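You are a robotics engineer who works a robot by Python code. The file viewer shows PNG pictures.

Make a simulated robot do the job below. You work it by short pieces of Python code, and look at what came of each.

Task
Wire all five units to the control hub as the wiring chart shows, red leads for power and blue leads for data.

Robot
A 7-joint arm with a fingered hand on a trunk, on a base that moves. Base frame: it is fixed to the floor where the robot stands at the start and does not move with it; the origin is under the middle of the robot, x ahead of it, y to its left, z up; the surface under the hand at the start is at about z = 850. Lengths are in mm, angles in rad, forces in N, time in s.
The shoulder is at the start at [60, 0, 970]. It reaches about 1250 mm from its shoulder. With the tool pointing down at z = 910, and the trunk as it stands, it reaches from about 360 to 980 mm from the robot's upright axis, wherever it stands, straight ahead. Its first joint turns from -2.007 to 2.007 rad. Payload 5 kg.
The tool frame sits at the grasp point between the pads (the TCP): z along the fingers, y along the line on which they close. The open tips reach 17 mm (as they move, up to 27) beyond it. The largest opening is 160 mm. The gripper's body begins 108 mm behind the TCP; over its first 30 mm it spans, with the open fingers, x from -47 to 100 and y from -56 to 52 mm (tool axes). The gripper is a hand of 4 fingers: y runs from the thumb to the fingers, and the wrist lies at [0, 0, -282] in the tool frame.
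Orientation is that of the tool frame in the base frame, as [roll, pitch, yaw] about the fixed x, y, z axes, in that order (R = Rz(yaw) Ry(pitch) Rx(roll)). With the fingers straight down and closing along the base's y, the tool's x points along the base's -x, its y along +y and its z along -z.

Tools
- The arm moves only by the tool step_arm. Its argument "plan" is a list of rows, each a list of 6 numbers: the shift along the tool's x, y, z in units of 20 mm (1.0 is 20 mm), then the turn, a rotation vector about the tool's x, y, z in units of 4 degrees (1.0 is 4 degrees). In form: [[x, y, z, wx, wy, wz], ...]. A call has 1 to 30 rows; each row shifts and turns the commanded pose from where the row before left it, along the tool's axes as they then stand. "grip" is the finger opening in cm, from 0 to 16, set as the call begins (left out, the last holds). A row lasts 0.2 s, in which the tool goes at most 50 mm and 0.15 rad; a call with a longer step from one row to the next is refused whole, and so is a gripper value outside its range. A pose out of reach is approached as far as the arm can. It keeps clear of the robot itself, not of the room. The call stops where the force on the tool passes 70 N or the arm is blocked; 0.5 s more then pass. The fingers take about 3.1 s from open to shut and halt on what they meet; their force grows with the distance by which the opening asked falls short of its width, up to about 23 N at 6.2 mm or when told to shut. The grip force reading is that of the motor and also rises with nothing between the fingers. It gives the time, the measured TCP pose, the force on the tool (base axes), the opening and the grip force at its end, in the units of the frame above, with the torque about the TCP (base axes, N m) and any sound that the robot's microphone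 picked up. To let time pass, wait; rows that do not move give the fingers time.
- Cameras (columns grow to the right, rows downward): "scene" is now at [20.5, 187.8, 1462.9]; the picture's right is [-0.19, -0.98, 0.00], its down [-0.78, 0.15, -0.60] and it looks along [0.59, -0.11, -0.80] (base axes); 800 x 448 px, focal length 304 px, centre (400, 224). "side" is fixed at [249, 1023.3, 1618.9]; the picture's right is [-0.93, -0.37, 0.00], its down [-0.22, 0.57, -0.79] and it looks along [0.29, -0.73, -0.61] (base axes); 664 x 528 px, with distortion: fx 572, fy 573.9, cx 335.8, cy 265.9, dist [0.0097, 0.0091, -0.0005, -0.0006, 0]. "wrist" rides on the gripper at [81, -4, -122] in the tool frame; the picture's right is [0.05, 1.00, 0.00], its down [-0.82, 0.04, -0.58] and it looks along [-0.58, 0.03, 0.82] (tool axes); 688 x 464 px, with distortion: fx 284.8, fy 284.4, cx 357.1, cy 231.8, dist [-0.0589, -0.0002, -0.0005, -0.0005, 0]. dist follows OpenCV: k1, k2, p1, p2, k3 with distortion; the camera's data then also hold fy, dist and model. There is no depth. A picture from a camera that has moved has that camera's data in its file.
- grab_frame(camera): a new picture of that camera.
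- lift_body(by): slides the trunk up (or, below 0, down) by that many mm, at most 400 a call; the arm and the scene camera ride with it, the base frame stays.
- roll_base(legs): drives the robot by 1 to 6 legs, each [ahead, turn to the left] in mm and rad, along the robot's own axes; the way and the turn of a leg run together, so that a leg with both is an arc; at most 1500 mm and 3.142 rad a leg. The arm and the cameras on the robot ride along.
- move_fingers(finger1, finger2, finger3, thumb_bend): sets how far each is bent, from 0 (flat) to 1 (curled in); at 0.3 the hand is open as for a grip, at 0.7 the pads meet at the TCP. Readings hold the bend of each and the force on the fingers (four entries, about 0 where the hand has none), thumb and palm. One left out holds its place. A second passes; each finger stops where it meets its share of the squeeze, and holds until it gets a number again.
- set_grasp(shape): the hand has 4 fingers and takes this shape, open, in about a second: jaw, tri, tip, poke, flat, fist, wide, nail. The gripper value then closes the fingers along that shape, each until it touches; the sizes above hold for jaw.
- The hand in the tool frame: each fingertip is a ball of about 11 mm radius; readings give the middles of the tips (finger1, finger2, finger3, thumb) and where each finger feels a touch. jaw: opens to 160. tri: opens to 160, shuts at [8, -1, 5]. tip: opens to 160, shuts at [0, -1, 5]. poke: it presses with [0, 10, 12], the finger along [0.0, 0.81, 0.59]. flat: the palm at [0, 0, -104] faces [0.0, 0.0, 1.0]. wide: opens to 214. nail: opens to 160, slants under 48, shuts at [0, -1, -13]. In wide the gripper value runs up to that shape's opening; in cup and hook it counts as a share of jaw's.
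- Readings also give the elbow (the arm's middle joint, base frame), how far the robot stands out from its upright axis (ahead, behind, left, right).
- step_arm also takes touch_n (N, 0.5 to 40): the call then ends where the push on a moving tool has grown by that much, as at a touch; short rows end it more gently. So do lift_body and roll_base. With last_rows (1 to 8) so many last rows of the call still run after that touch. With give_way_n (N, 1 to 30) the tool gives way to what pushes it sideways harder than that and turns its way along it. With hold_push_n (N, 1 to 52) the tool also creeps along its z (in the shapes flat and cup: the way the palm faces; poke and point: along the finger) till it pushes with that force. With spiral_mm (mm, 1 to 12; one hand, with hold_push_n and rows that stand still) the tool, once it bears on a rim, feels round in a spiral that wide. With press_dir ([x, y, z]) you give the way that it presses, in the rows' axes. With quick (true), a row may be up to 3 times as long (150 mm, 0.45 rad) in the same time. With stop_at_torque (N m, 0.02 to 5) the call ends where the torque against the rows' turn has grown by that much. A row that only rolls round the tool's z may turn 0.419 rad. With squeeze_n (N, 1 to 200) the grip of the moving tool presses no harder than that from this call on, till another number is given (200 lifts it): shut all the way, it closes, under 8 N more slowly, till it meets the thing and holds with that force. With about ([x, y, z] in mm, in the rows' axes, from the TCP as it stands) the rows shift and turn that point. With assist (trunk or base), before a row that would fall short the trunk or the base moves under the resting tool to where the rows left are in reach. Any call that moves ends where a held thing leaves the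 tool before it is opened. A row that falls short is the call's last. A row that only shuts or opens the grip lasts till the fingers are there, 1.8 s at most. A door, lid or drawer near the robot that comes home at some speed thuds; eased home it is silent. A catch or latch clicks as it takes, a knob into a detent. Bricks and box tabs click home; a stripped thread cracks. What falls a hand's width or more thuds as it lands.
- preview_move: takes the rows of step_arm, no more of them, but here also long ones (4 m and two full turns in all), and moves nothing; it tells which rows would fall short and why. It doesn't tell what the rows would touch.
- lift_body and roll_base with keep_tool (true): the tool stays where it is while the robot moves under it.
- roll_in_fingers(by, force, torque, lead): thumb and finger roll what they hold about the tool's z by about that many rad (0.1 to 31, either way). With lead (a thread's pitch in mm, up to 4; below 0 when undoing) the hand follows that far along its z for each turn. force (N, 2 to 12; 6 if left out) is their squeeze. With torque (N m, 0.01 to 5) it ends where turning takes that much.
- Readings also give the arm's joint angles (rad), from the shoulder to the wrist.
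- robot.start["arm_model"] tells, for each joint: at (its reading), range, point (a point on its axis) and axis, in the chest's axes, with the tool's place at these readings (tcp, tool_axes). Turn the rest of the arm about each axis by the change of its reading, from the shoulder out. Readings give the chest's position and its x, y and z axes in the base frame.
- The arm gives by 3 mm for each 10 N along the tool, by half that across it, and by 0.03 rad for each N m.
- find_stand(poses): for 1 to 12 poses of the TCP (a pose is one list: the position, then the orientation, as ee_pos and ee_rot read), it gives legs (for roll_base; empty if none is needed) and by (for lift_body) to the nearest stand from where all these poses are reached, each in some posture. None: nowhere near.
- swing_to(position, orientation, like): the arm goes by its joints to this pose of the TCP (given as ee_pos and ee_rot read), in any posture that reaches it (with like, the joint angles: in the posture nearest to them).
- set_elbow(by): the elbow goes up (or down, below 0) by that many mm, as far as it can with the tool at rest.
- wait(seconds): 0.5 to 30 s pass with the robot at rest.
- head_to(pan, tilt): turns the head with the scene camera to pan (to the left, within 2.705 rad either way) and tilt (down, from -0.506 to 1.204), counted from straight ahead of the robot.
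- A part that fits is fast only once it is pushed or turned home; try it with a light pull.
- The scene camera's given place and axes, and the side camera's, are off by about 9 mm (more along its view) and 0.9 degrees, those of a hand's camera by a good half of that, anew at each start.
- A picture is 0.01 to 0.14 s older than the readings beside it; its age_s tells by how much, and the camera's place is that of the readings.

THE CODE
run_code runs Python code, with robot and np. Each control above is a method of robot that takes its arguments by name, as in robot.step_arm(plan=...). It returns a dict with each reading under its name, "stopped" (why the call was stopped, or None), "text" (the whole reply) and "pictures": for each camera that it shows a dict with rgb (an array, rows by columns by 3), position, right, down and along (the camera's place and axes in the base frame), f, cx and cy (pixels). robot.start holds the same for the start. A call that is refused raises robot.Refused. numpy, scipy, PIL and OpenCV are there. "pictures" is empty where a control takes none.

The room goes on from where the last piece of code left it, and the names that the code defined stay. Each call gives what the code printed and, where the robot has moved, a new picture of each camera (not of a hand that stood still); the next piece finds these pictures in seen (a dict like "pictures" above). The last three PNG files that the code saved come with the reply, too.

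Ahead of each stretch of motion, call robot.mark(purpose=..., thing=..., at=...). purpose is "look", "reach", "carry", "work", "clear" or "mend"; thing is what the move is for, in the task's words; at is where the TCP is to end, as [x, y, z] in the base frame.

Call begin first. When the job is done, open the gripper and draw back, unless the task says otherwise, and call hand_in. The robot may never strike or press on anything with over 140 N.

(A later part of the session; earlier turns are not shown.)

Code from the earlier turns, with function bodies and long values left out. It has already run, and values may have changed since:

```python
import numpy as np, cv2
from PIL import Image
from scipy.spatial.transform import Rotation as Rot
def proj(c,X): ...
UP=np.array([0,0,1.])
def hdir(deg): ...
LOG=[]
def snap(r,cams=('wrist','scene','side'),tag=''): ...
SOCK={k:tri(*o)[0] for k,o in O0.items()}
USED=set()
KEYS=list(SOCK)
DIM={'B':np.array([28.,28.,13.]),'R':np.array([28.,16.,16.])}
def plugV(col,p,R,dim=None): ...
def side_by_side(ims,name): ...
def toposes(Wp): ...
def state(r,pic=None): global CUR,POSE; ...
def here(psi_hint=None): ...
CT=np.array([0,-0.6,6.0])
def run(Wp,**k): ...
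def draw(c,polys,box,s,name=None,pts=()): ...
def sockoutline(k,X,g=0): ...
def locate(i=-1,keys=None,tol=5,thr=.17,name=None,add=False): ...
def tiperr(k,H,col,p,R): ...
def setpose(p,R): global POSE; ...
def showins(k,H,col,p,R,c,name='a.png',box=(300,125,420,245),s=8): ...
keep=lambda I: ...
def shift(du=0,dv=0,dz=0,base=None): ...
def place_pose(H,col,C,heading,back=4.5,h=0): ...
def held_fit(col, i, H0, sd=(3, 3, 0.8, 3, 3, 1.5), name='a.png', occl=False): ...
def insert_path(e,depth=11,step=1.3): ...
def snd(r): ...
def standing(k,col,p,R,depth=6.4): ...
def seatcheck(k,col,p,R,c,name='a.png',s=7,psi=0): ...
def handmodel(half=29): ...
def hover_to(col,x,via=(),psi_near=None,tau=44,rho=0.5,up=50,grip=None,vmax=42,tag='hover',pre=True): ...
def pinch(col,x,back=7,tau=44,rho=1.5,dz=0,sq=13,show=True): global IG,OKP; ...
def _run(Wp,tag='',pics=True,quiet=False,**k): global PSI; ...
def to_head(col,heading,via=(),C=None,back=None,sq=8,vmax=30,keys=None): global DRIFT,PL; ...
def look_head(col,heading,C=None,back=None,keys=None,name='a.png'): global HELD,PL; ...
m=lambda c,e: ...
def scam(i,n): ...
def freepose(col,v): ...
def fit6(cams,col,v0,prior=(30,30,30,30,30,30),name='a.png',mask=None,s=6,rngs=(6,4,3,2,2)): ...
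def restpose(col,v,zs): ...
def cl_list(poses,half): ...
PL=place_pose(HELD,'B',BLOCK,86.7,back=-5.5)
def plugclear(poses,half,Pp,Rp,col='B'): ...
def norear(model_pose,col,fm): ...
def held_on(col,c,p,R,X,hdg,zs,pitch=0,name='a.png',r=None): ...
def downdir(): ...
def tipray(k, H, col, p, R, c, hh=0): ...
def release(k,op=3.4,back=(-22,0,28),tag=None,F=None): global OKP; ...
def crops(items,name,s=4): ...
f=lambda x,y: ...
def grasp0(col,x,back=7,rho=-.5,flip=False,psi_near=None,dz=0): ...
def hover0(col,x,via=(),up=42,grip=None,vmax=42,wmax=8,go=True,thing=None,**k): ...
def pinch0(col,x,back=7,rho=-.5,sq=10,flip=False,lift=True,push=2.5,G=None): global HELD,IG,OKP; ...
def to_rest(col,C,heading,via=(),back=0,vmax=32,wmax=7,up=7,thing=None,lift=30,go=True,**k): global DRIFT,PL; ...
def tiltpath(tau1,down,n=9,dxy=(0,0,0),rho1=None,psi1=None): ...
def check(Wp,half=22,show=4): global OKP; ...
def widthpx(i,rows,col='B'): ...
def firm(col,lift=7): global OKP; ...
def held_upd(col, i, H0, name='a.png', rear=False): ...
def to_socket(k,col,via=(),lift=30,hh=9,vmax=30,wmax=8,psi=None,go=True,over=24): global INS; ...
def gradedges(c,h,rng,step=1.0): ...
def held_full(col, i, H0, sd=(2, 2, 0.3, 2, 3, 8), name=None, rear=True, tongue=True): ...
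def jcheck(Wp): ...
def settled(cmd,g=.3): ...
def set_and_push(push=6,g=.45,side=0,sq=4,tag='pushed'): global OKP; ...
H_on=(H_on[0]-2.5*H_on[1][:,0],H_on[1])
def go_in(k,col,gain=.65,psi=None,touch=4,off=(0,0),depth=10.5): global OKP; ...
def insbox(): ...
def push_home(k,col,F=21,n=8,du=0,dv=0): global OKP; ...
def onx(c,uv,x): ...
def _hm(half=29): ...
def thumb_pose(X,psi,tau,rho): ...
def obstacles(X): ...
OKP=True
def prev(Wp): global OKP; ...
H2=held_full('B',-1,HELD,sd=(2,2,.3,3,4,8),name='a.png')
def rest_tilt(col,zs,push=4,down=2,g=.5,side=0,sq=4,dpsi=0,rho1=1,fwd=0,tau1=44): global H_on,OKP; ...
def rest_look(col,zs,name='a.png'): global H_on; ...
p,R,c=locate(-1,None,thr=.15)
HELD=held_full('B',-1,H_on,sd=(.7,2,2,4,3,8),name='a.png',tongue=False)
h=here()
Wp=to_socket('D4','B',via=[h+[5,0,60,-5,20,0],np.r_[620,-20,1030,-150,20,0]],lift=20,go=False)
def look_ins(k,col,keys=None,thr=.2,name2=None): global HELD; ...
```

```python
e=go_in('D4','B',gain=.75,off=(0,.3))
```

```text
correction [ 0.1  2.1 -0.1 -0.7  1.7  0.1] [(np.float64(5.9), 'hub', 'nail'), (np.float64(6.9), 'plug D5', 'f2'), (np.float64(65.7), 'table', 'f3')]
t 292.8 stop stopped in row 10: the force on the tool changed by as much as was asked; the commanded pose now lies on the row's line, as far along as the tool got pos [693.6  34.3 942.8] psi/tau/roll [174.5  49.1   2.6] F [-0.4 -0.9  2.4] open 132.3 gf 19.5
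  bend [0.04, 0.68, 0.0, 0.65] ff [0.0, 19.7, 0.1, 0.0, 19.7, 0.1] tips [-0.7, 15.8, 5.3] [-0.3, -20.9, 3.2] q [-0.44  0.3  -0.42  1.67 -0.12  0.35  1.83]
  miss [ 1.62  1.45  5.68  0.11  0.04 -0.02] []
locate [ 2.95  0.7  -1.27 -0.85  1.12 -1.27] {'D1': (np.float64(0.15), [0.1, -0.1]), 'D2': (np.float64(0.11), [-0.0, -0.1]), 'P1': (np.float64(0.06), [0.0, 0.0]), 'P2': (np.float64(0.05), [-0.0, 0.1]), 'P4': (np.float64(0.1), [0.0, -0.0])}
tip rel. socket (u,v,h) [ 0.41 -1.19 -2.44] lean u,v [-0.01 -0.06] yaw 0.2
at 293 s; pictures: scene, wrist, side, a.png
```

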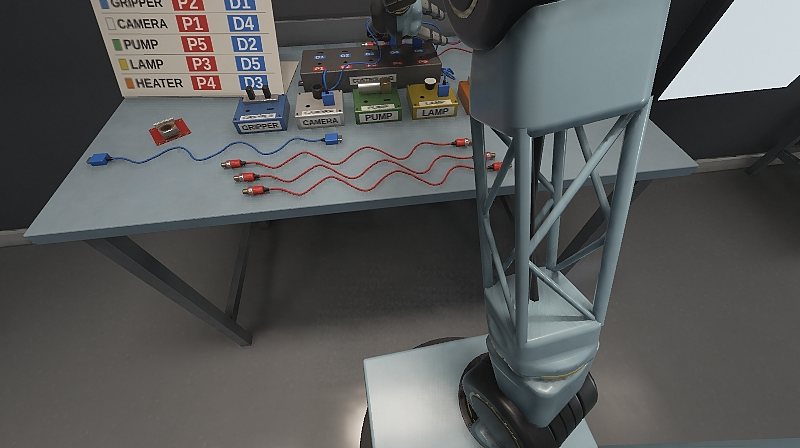

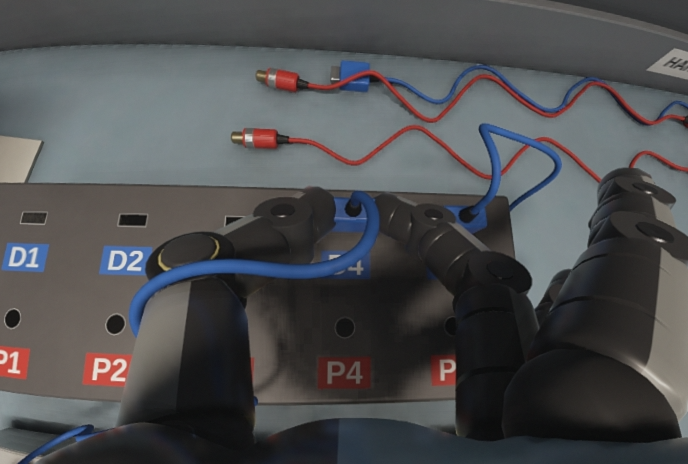

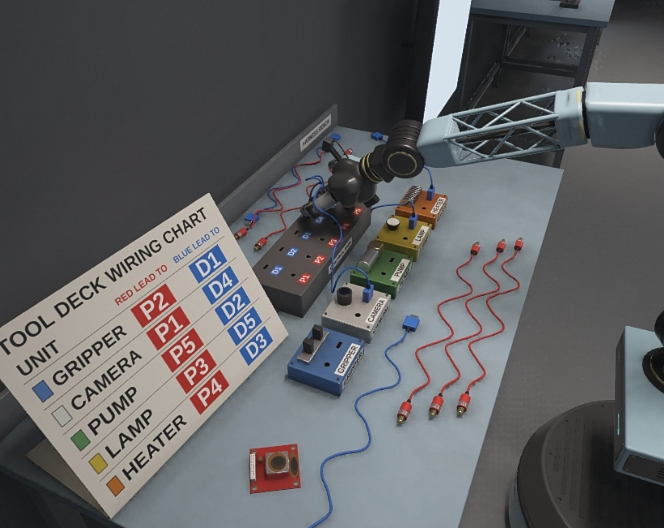

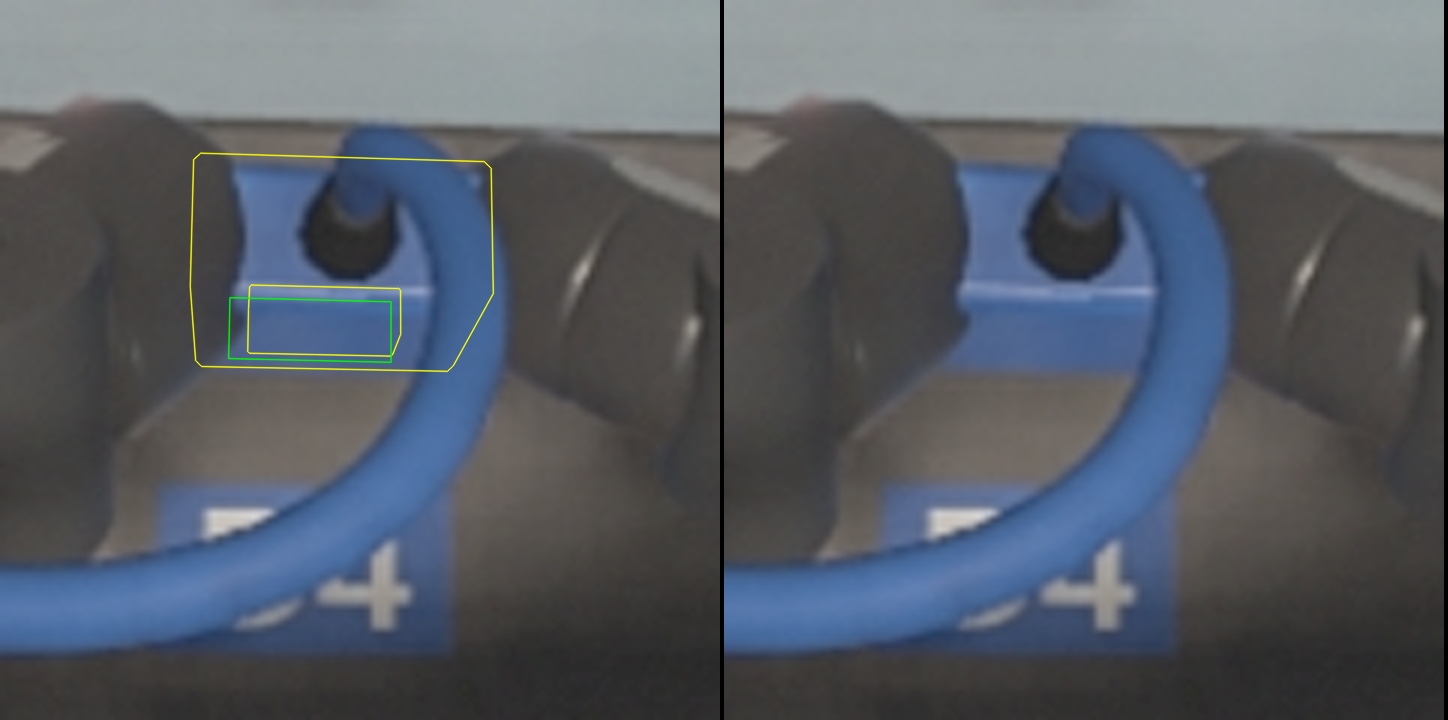

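```python
print(here(),HELD, len(LOG), [l['tag'] for l in LOG[-6:]])
d=snap(CUR,tag='look')
Image.fromarray(d['scene']['rgb']).resize((1600,896),Image.LANCZOS).save('a.png')
Image.fromarray(d['wrist']['rgb']).resize((1376,928),Image.LANCZOS).save('b.png')
Image.fromarray(d['side']['rgb']).resize((1328,1056),Image.LANCZOS).save('c.png')
```

```text
[ 695.05   32.23  944.03 -185.36   49.      2.45] (array([-6.44, -3.08, 11.04]), array([[-0.75, -0.01, -0.66],
       [-0.04,  1.  ,  0.04],
       [ 0.66,  0.06, -0.75]])) 111 ['pinched', 'over rest', 'tilted', 'firm', 'hover D4', 'in D4']
at 293 s; pictures: a.png, b.png, c.png
```

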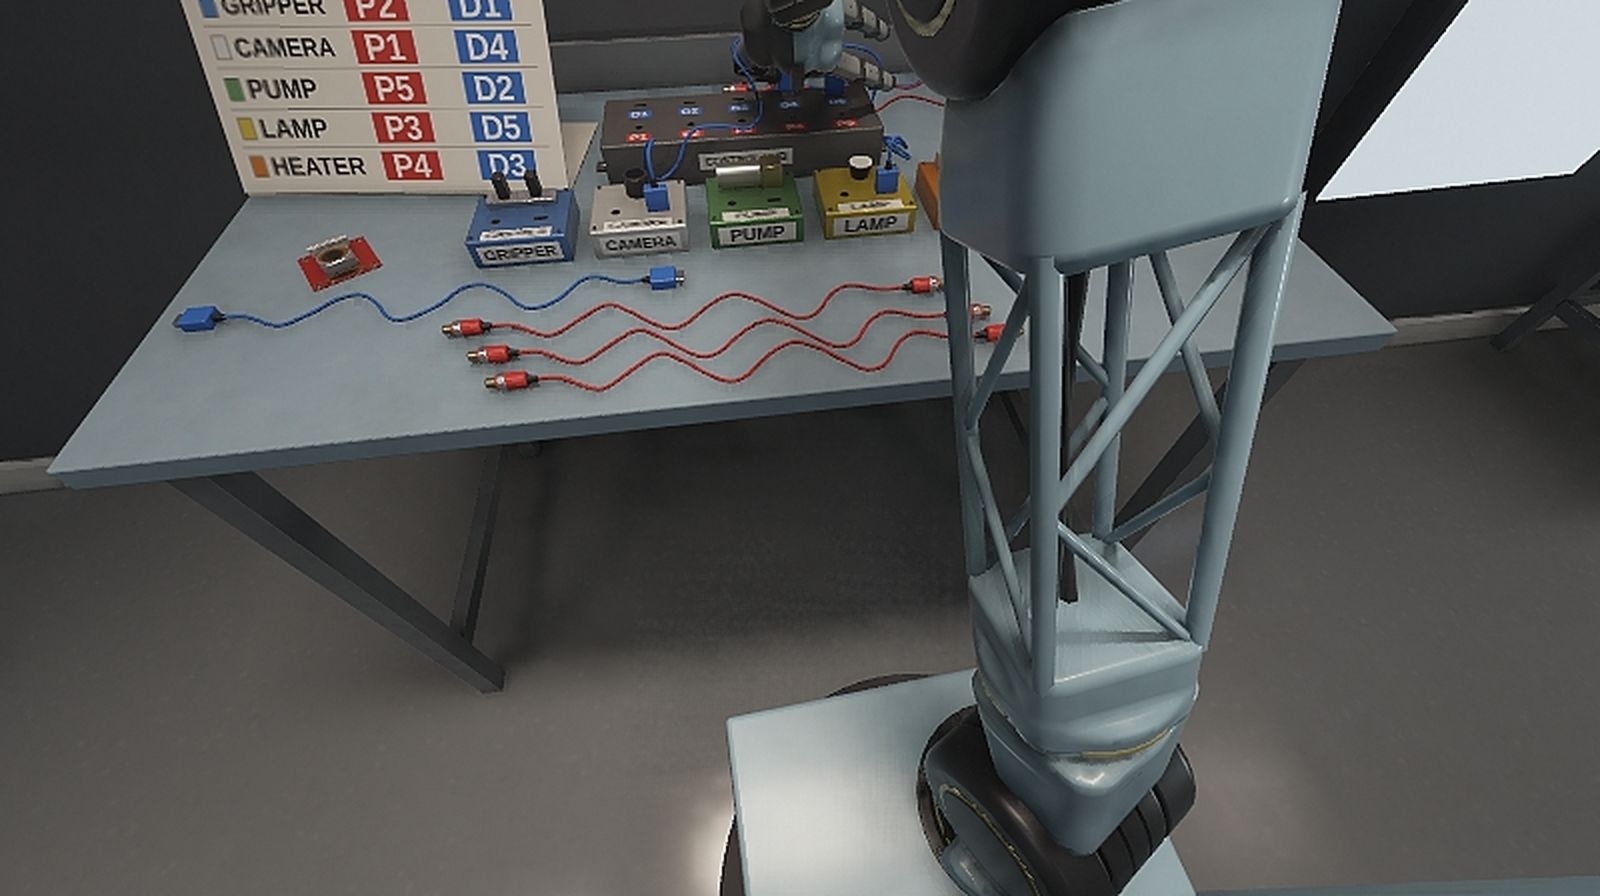

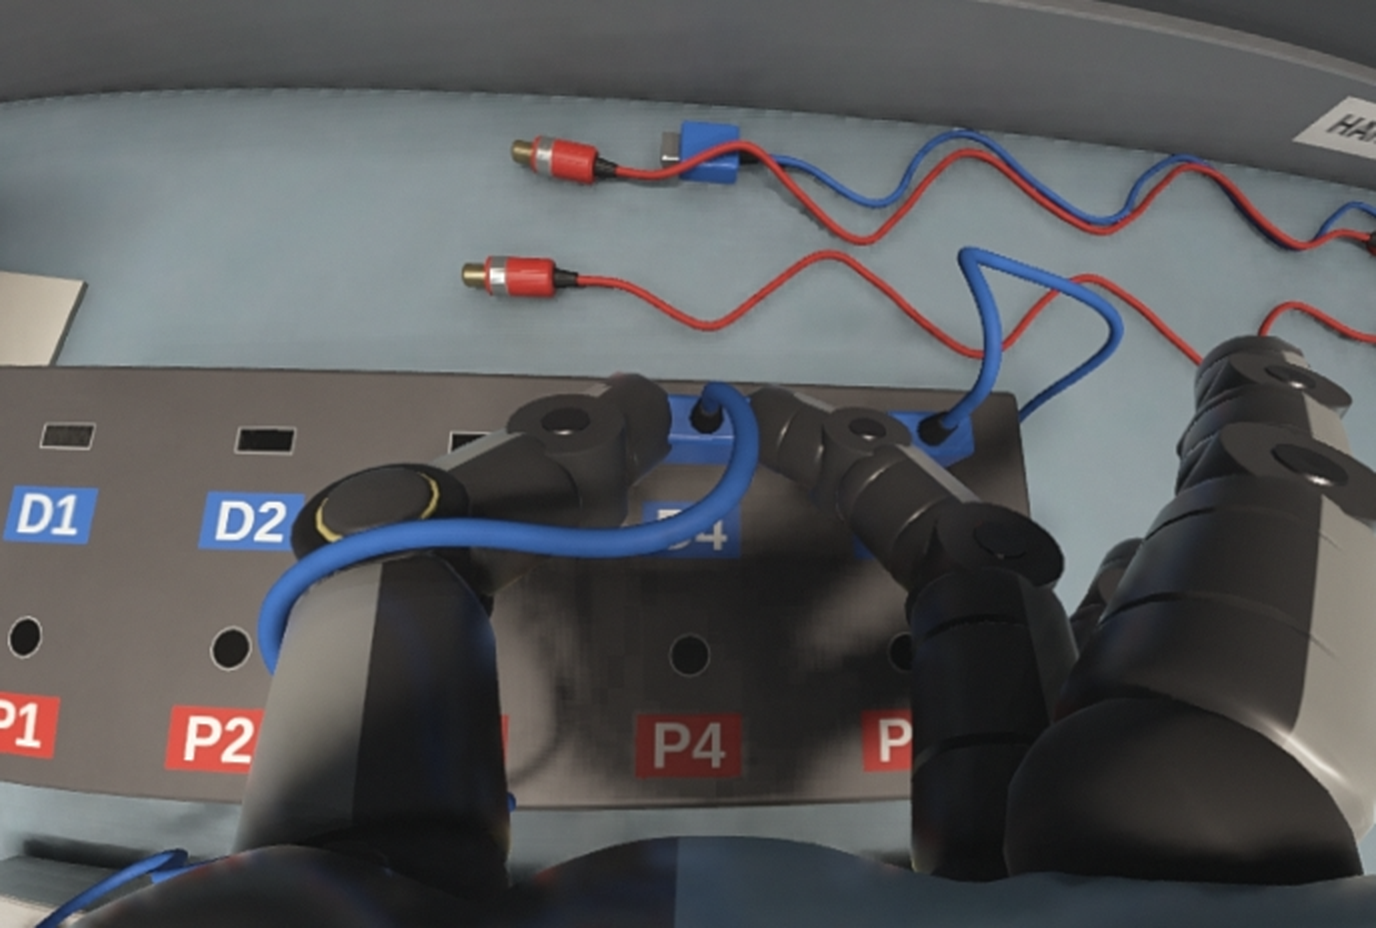

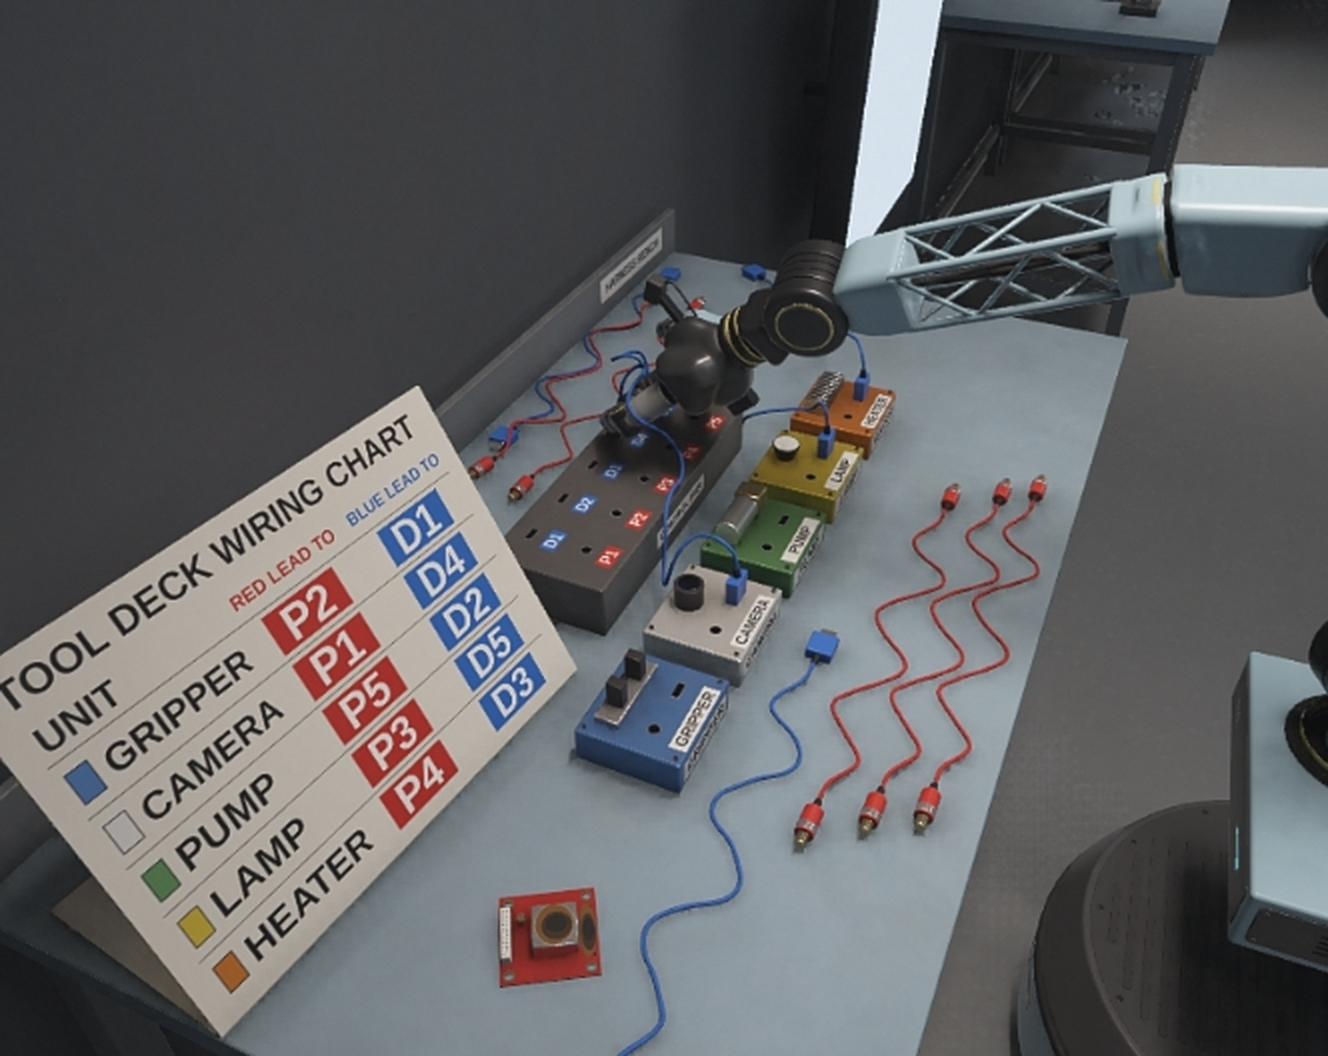

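```python
robot.mark(purpose='work',thing='blue lead into socket D4',at=shift(0,1.2,-9)[:3].round().tolist())
e=push_home('D4','B',F=7,dv=1.3,n=6)
```

```text
t 294.1 stop None pos [693.3  34.8 942.3] psi/tau/roll [174.6  49.3   2.6] F [ 0.2  -0.58  6.55] open 132.0 gf 20.6
  bend [0.04, 0.68, 0.0, 0.65] ff [0.1, 20.6, 0.1, 0.0, 19.8, 0.1] tips [-0.7, 15.8, 5.3] [-0.3, -20.9, 3.2] q [-0.45  0.3  -0.43  1.67 -0.13  0.35  1.83]
  miss [-0.04  0.91 -1.79 -0.09  0.26  0.19] []
[-0.6, -0.4, 6.7] [None, [-0.1, 10.9, 4.9], None, [-0.7, -15.3, 2.8]] sank 1.8
locate [ 1.84 -0.18 -1.66 -0.01 -0.4  -2.47] {'D1': (np.float64(0.16), [0.0, -0.1]), 'D2': (np.float64(0.11), [0.0, -0.1]), 'P2': (np.float64(0.05), [-0.0, 0.1]), 'P4': (np.float64(0.12), [0.1, -0.2])}
tip rel. socket (u,v,h) [ 0.22 -0.72 -2.42] lean u,v [ 0.23 -0.27] yaw 0.2
at 294 s; pictures: scene, wrist, side, a.png
```

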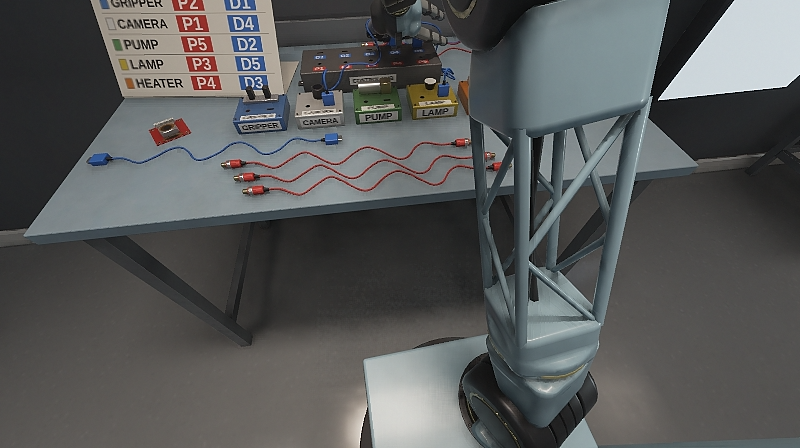

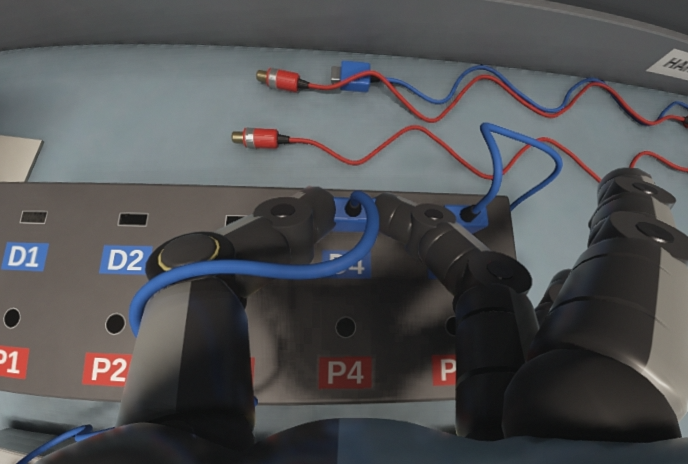

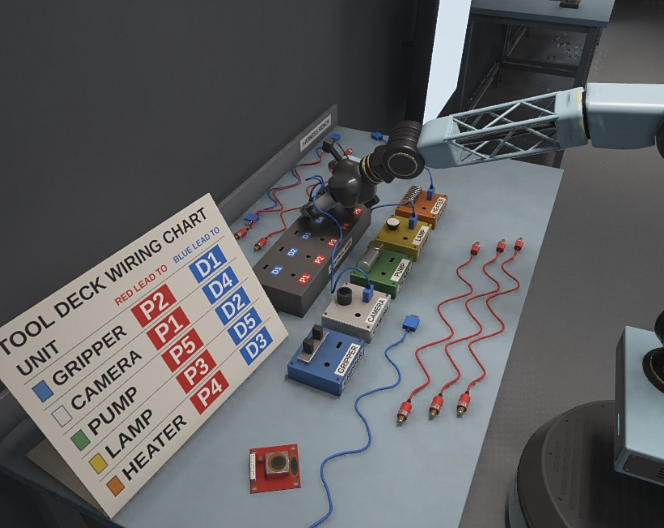

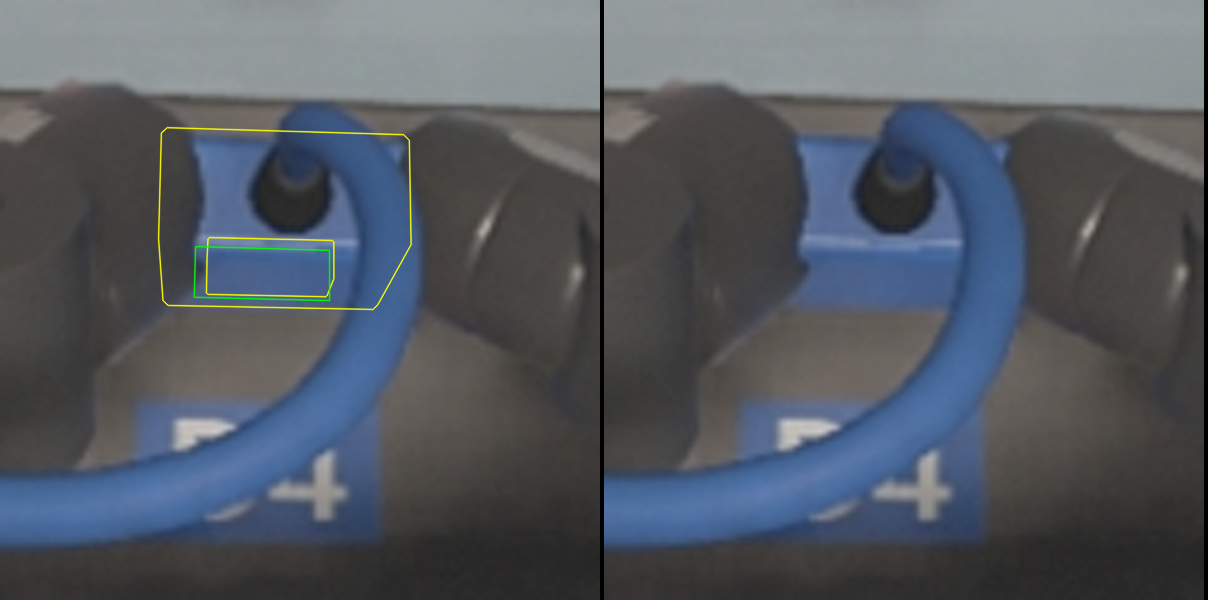

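```python
p,R,c=locate(-1,[q for q in KEYS if q!='D4'],thr=.25);setpose(p,R)
H=held_full('B',-1,HELD,sd=(.7,2,2,4,3,8),tongue=False)
tiperr('D4',H,'B',p,R)
def bootpolys(c,P,Rp,col='B'):
    t=np.linspace(0,2*np.pi,24);out=[]
    for a,rr in((0,4.0),(8,2.3)):
        X=P+np.array([[-DIM[col][0]/2-a,rr*np.cos(q),rr*np.sin(q)] for q in t])@Rp.T;out.append((proj(c,X),(255,0,255)))
    return out
def edges_(c,P,Rp,col='B'):
    d=DIM[col]/2;out=[]
    for sx in(-1,1): out.append((proj(c,P+np.array([[sx*d[0],a*d[1],b*d[2]] for a,b in((-1,-1),(1,-1),(1,1),(-1,1))])@Rp.T),(255,255,0)))
    return out
box=(320,180,390,245)
side_by_side([draw(c,bootpolys(c,p+R@h[0],R@h[1])+edges_(c,p+R@h[0],R@h[1])+[(proj(c,sockoutline('D4',SOCK['D4'])),(0,255,0))],box,12) for h in(HELD,H)],'a.png')
print(sockoutline('D4',SOCK['D4'])-SOCK['D4'])
```

```text
locate [ 1.84 -0.18 -1.66 -0.01 -0.4  -2.47] {'D1': (np.float64(0.16), [0.0, -0.1]), 'D2': (np.float64(0.11), [0.0, -0.1]), 'P2': (np.float64(0.05), [-0.0, 0.1]), 'P4': (np.float64(0.12), [0.1, -0.2])}
full [-0.02 -0.01 -0.42 -0.79  0.12 -1.45 -0.01] held [-6.3  -3.07 11.16] axis [-0.77 -0.04  0.64] w [0.   1.   0.07] 27 0 err 0.04
tip rel. socket (u,v,h) [-0.17 -0.79 -2.39] lean u,v [-1.22 -0.4 ] yaw 1.0
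[[ 3.79  8.29  0.  ]
 [ 2.8  -8.68  0.  ]
 [-3.79 -8.29  0.  ]
 [-2.8   8.68  0.  ]]
at 294 s; pictures: a.png
```

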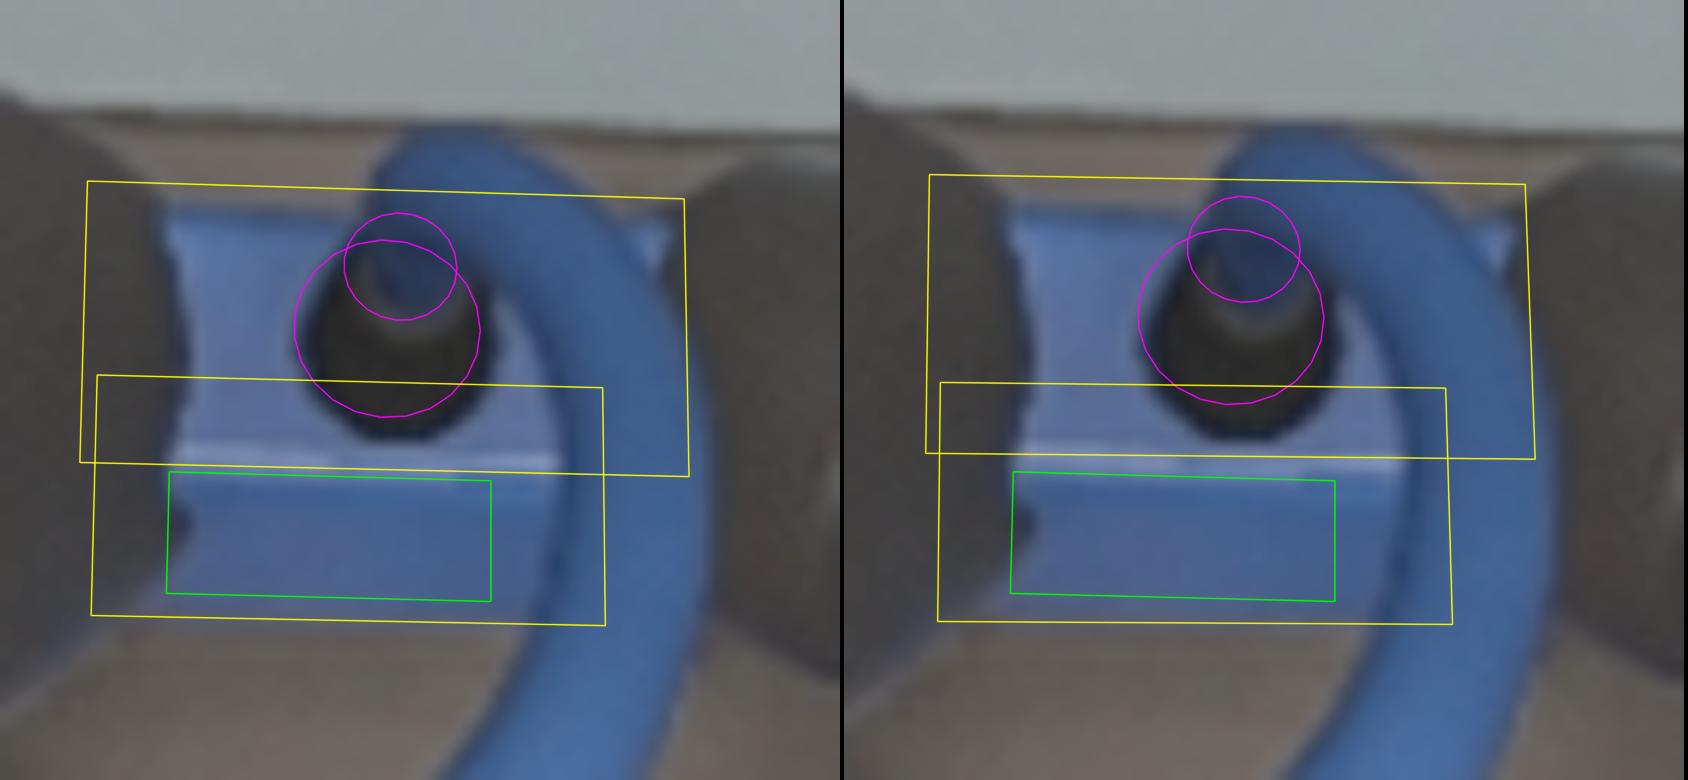

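```python
z0=CUR['ee_pos'][2];b=here();OKP=True
r=run(np.array([b,shift(-.1,.7,0.5,b),shift(-.2,1.4,0.5,b)]+[shift(-.2,1.5,0.5,b)]*4),pics=False,hold_push_n=7,press_dir=downdir())
print(r['ee_pos'],r['ee_pos'][2]-z0,r['force'])
snap(r,cams=('wrist',),tag='D4 again')
p,R,c=locate(-1,[q for q in KEYS if q!='D4'],thr=.25);setpose(p,R);tiperr('D4',HELD,'B',p,R)
draw(c,bootpolys(c,p+R@HELD[0],R@HELD[1])+edges_(c,p+R@HELD[0],R@HELD[1])+[(proj(c,sockoutline('D4',SOCK['D4'])),(0,255,0))],box,10,'a.png')
```

```text
t 295.6 stop None pos [694.3  35.7 940.4] psi/tau/roll [174.5  49.2   2.5] F [-0.72 -0.76  4.97] open 132.0 gf 20.5
  bend [0.04, 0.68, 0.0, 0.65] ff [0.1, 20.6, 0.0, 0.1, 20.0, 0.0] tips [-0.7, 15.8, 5.3] [-0.3, -20.9, 3.2] q [-0.45  0.3  -0.43  1.68 -0.13  0.34  1.84]
  miss [ 1.44  3.04 -3.69 -0.08  0.07 -0.22] []
[694.3, 35.7, 940.4] -1.8999999999999773 [0.5, -0.9, 5.8]
locate [ 3.04  0.94 -0.53 -1.72  0.47 -1.37] {'D1': (np.float64(0.17), [0.2, -0.1]), 'D2': (np.float64(0.11), [0.1, -0.1]), 'P1': (np.float64(0.06), [-0.0, -0.0]), 'P2': (np.float64(0.06), [-0.0, 0.1]), 'P4': (np.float64(0.11), [0.0, -0.1])}
tip rel. socket (u,v,h) [-0.03  0.94 -5.14] lean u,v [ 0.2  -0.09] yaw 0.2
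at 296 s; pictures: scene, wrist, side, a.png
```

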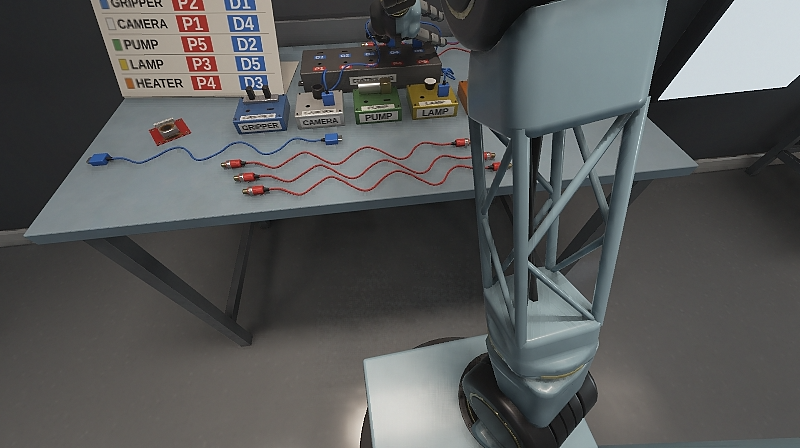

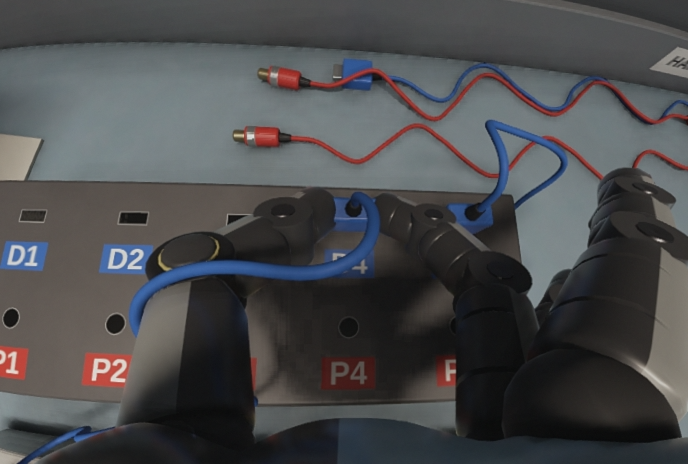

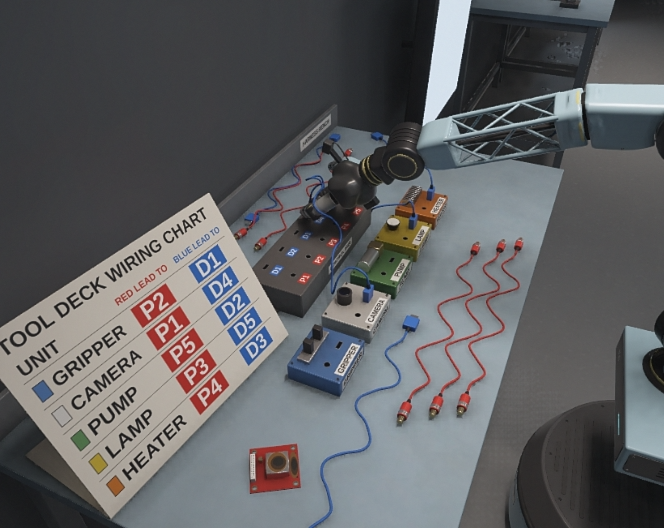

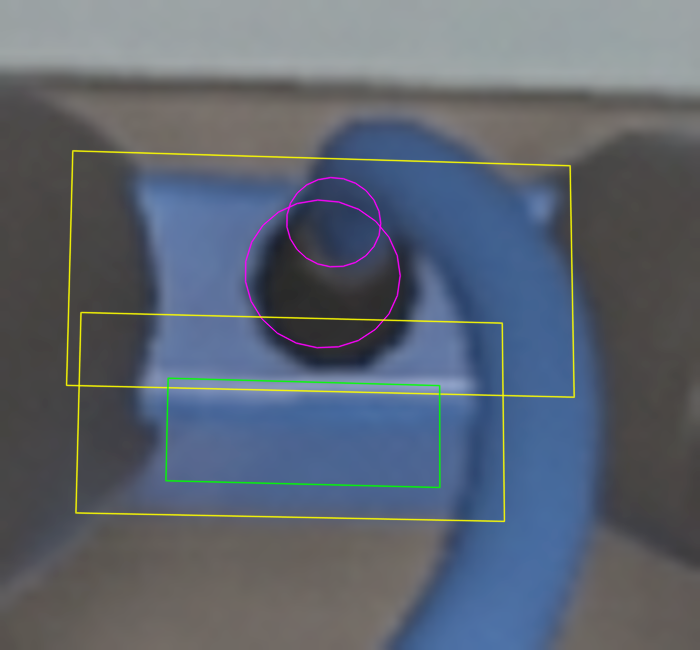

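```python
z0=CUR['ee_pos'][2]
e=push_home('D4','B',F=21,dv=-.3);print(CUR['ee_pos'][2]-z0)
```

```text
t 297.4 stop None pos [693.4  36.2 933.3] psi/tau/roll [174.6  49.8   2.5] F [ 2.06 -0.1  16.79] open 131.9 gf 22.4
  bend [0.04, 0.68, 0.0, 0.65] ff [0.0, 22.4, 0.1, 0.0, 22.5, 0.0] tips [-0.7, 15.8, 5.3] [-0.3, -20.9, 3.2] q [-0.46  0.31 -0.44  1.69 -0.13  0.31  1.84]
  miss [ 1.57  2.29 -8.7   0.03  0.52 -0.18] []
[3.0, -1.7, 20.4] [None, [0.5, 12.1, 5.5], None, [0.2, -14.0, 2.8]] sank 8.7
locate [ 1.95  0.82 -1.59 -1.08  0.54 -0.47] {'D1': (np.float64(0.15), [0.2, -0.3]), 'D2': (np.float64(0.11), [0.0, -0.2]), 'P2': (np.float64(0.06), [-0.0, 0.1]), 'P4': (np.float64(0.13), [-0.0, -0.1])}
tip rel. socket (u,v,h) [  0.35   1.18 -12.34] lean u,v [0.66 0.03] yaw 0.3
-7.100000000000023
at 297 s; pictures: scene, wrist, side, a.png
```

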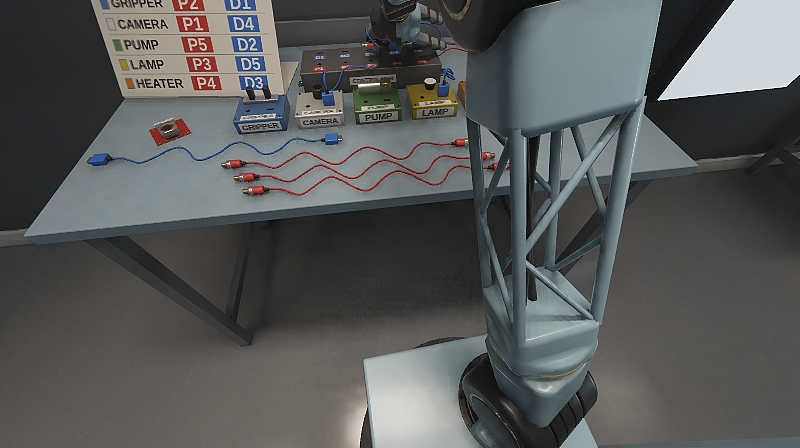

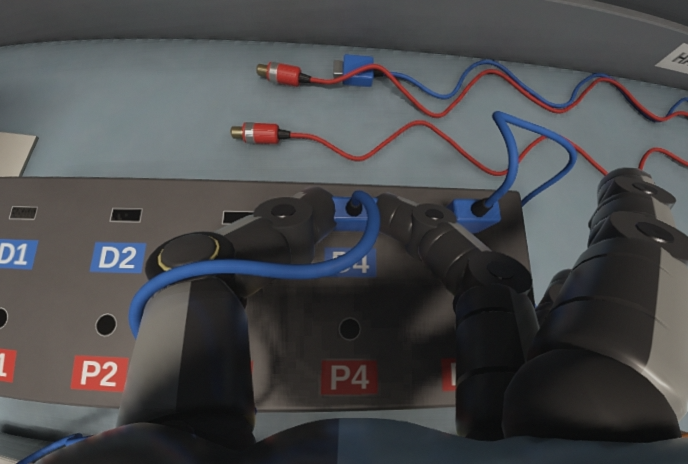

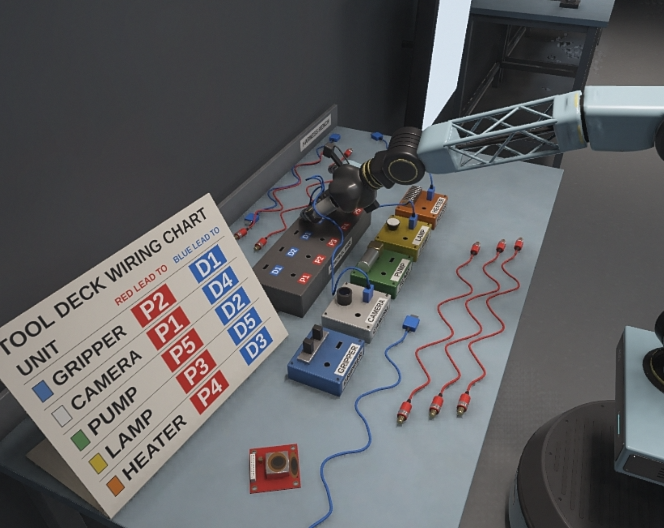

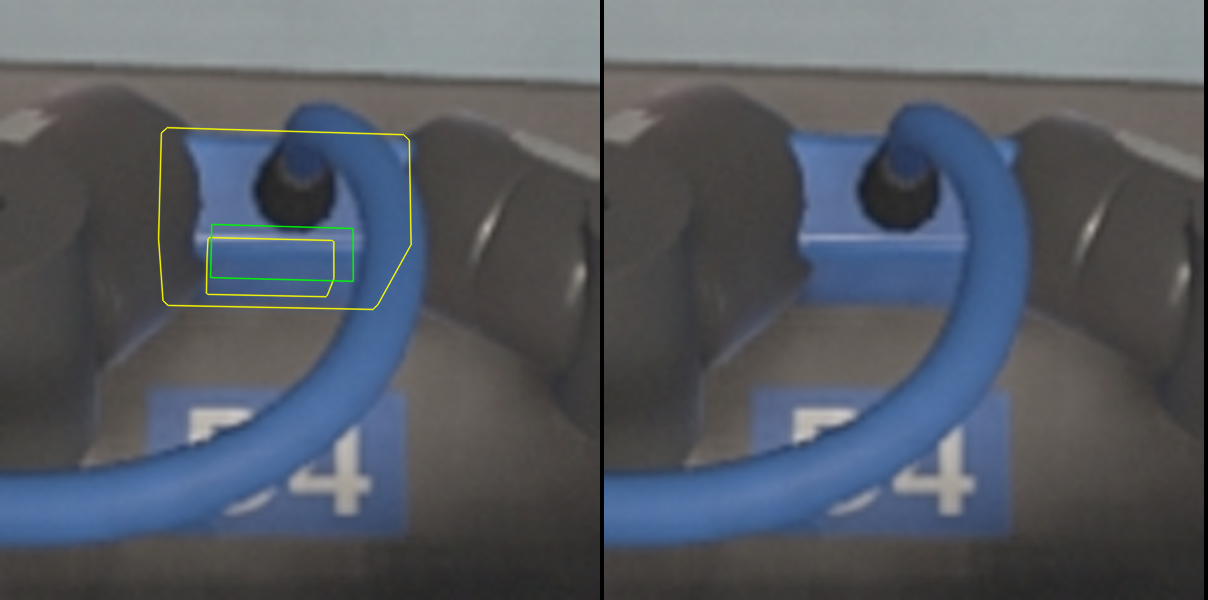

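```python
USED.add('D4');print(cl_list(toposes([shift(-u,0,z) for u,z in((20,8),(40,14),(60,20),(80,30))]),29)[:5])
r=release('D4',back=(-80,0,30))
```

```text
[(np.float64(8.3), 'plug D4', 'thumb'), (np.float64(11.8), 'hub', 'nail'), (np.float64(15.9), 'plug D5', 'f2'), (np.float64(62.0), 'head', 'f3'), (np.float64(64.3), 'unit l', 'f3')]
unloaded [2.4, 0.2, 7.5]
open 35.2 [0.1, 2.1, 0.0, 0.0, 0.0, 0.0] [-2.5, 0.8, 0.1]
t 301.4 stop None pos [616.1  39.6 961.4] psi/tau/roll [174.5  49.1   2.8] F [ 1.3 -1.2 -1.1] open 34.8 gf 0.0
  bend [0.02, 0.62, 0.01, 0.61] ff [0.0, 0.0, 0.0, 0.0, 0.1, 0.0] tips [0.3, 27.1, 6.6] [0.6, -28.6, 3.9] q [-0.51  0.13 -0.42  1.84 -0.38  0.37  2.06]
  miss [ 2.81 -0.36 -0.27  0.09 -0.08 -0.08] []
at 301 s; pictures: scene, wrist, side
```

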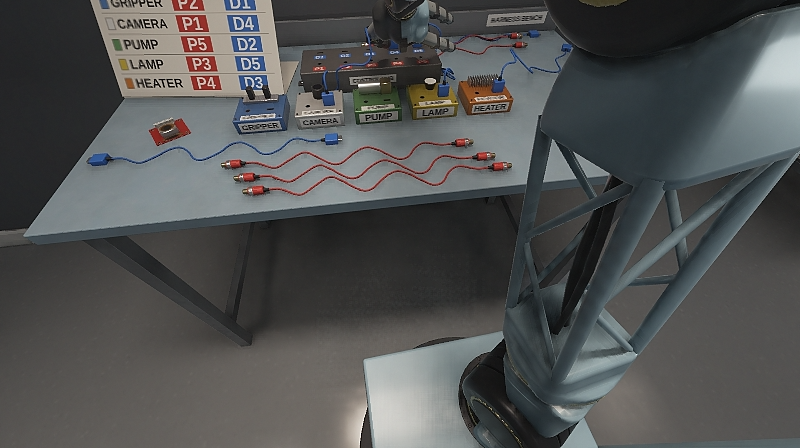

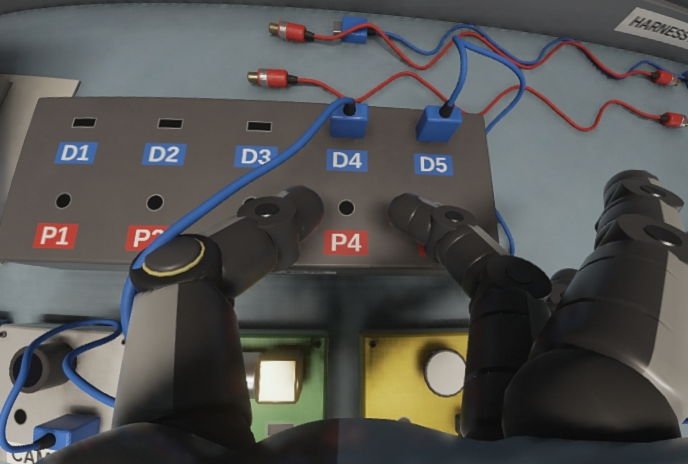

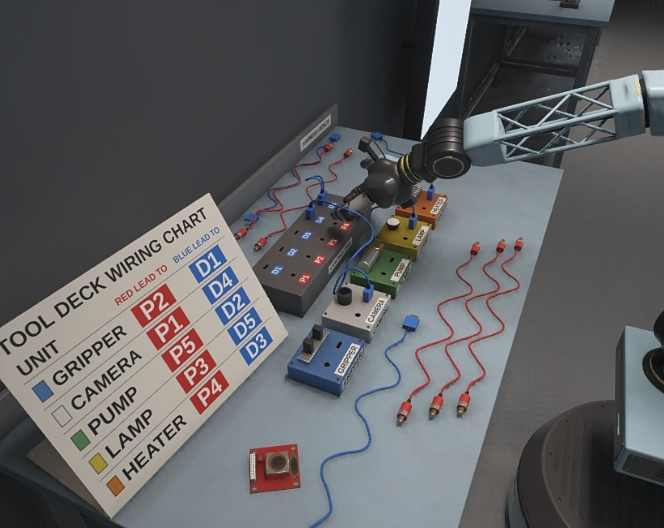

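```python
L=LOG[-1]
crops([(L['side'],(290,150,410,310)),(L['wrist'],(60,150,260,380))],'a.png',s=5)
crops([(L['scene'],(300,0,600,120))],'b.png',s=6)
p,R,c=locate(-1,None,thr=.2);setpose(p,R)
seatcheck('D4','B',p,R,c,name='c.png');seatcheck('D5','B',p,R,c,name=None)
```

```text
locate [ 3.41  0.33 -1.5  -0.56  1.63  0.43] {'D1': (np.float64(0.11), [0.2, -0.1]), 'D2': (np.float64(0.1), [-0.2, -0.1]), 'D3': (np.float64(0.09), [0.3, 0.0]), 'P1': (np.float64(0.05), [-0.0, 0.1]), 'P2': (np.float64(0.06), [-0.0, 0.1]), 'P4': (np.float64(0.05), [0.0, -0.1]), 'cP': (np.float64(0.03), [-0.0, -0.0])}
seat D4 v,h,lean [ 0.35 -0.6  -0.53] err 0.21
seat D5 v,h,lean [ 0.22  0.07 -3.45] err 0.30
at 301 s; pictures: a.png, b.png, c.png
```

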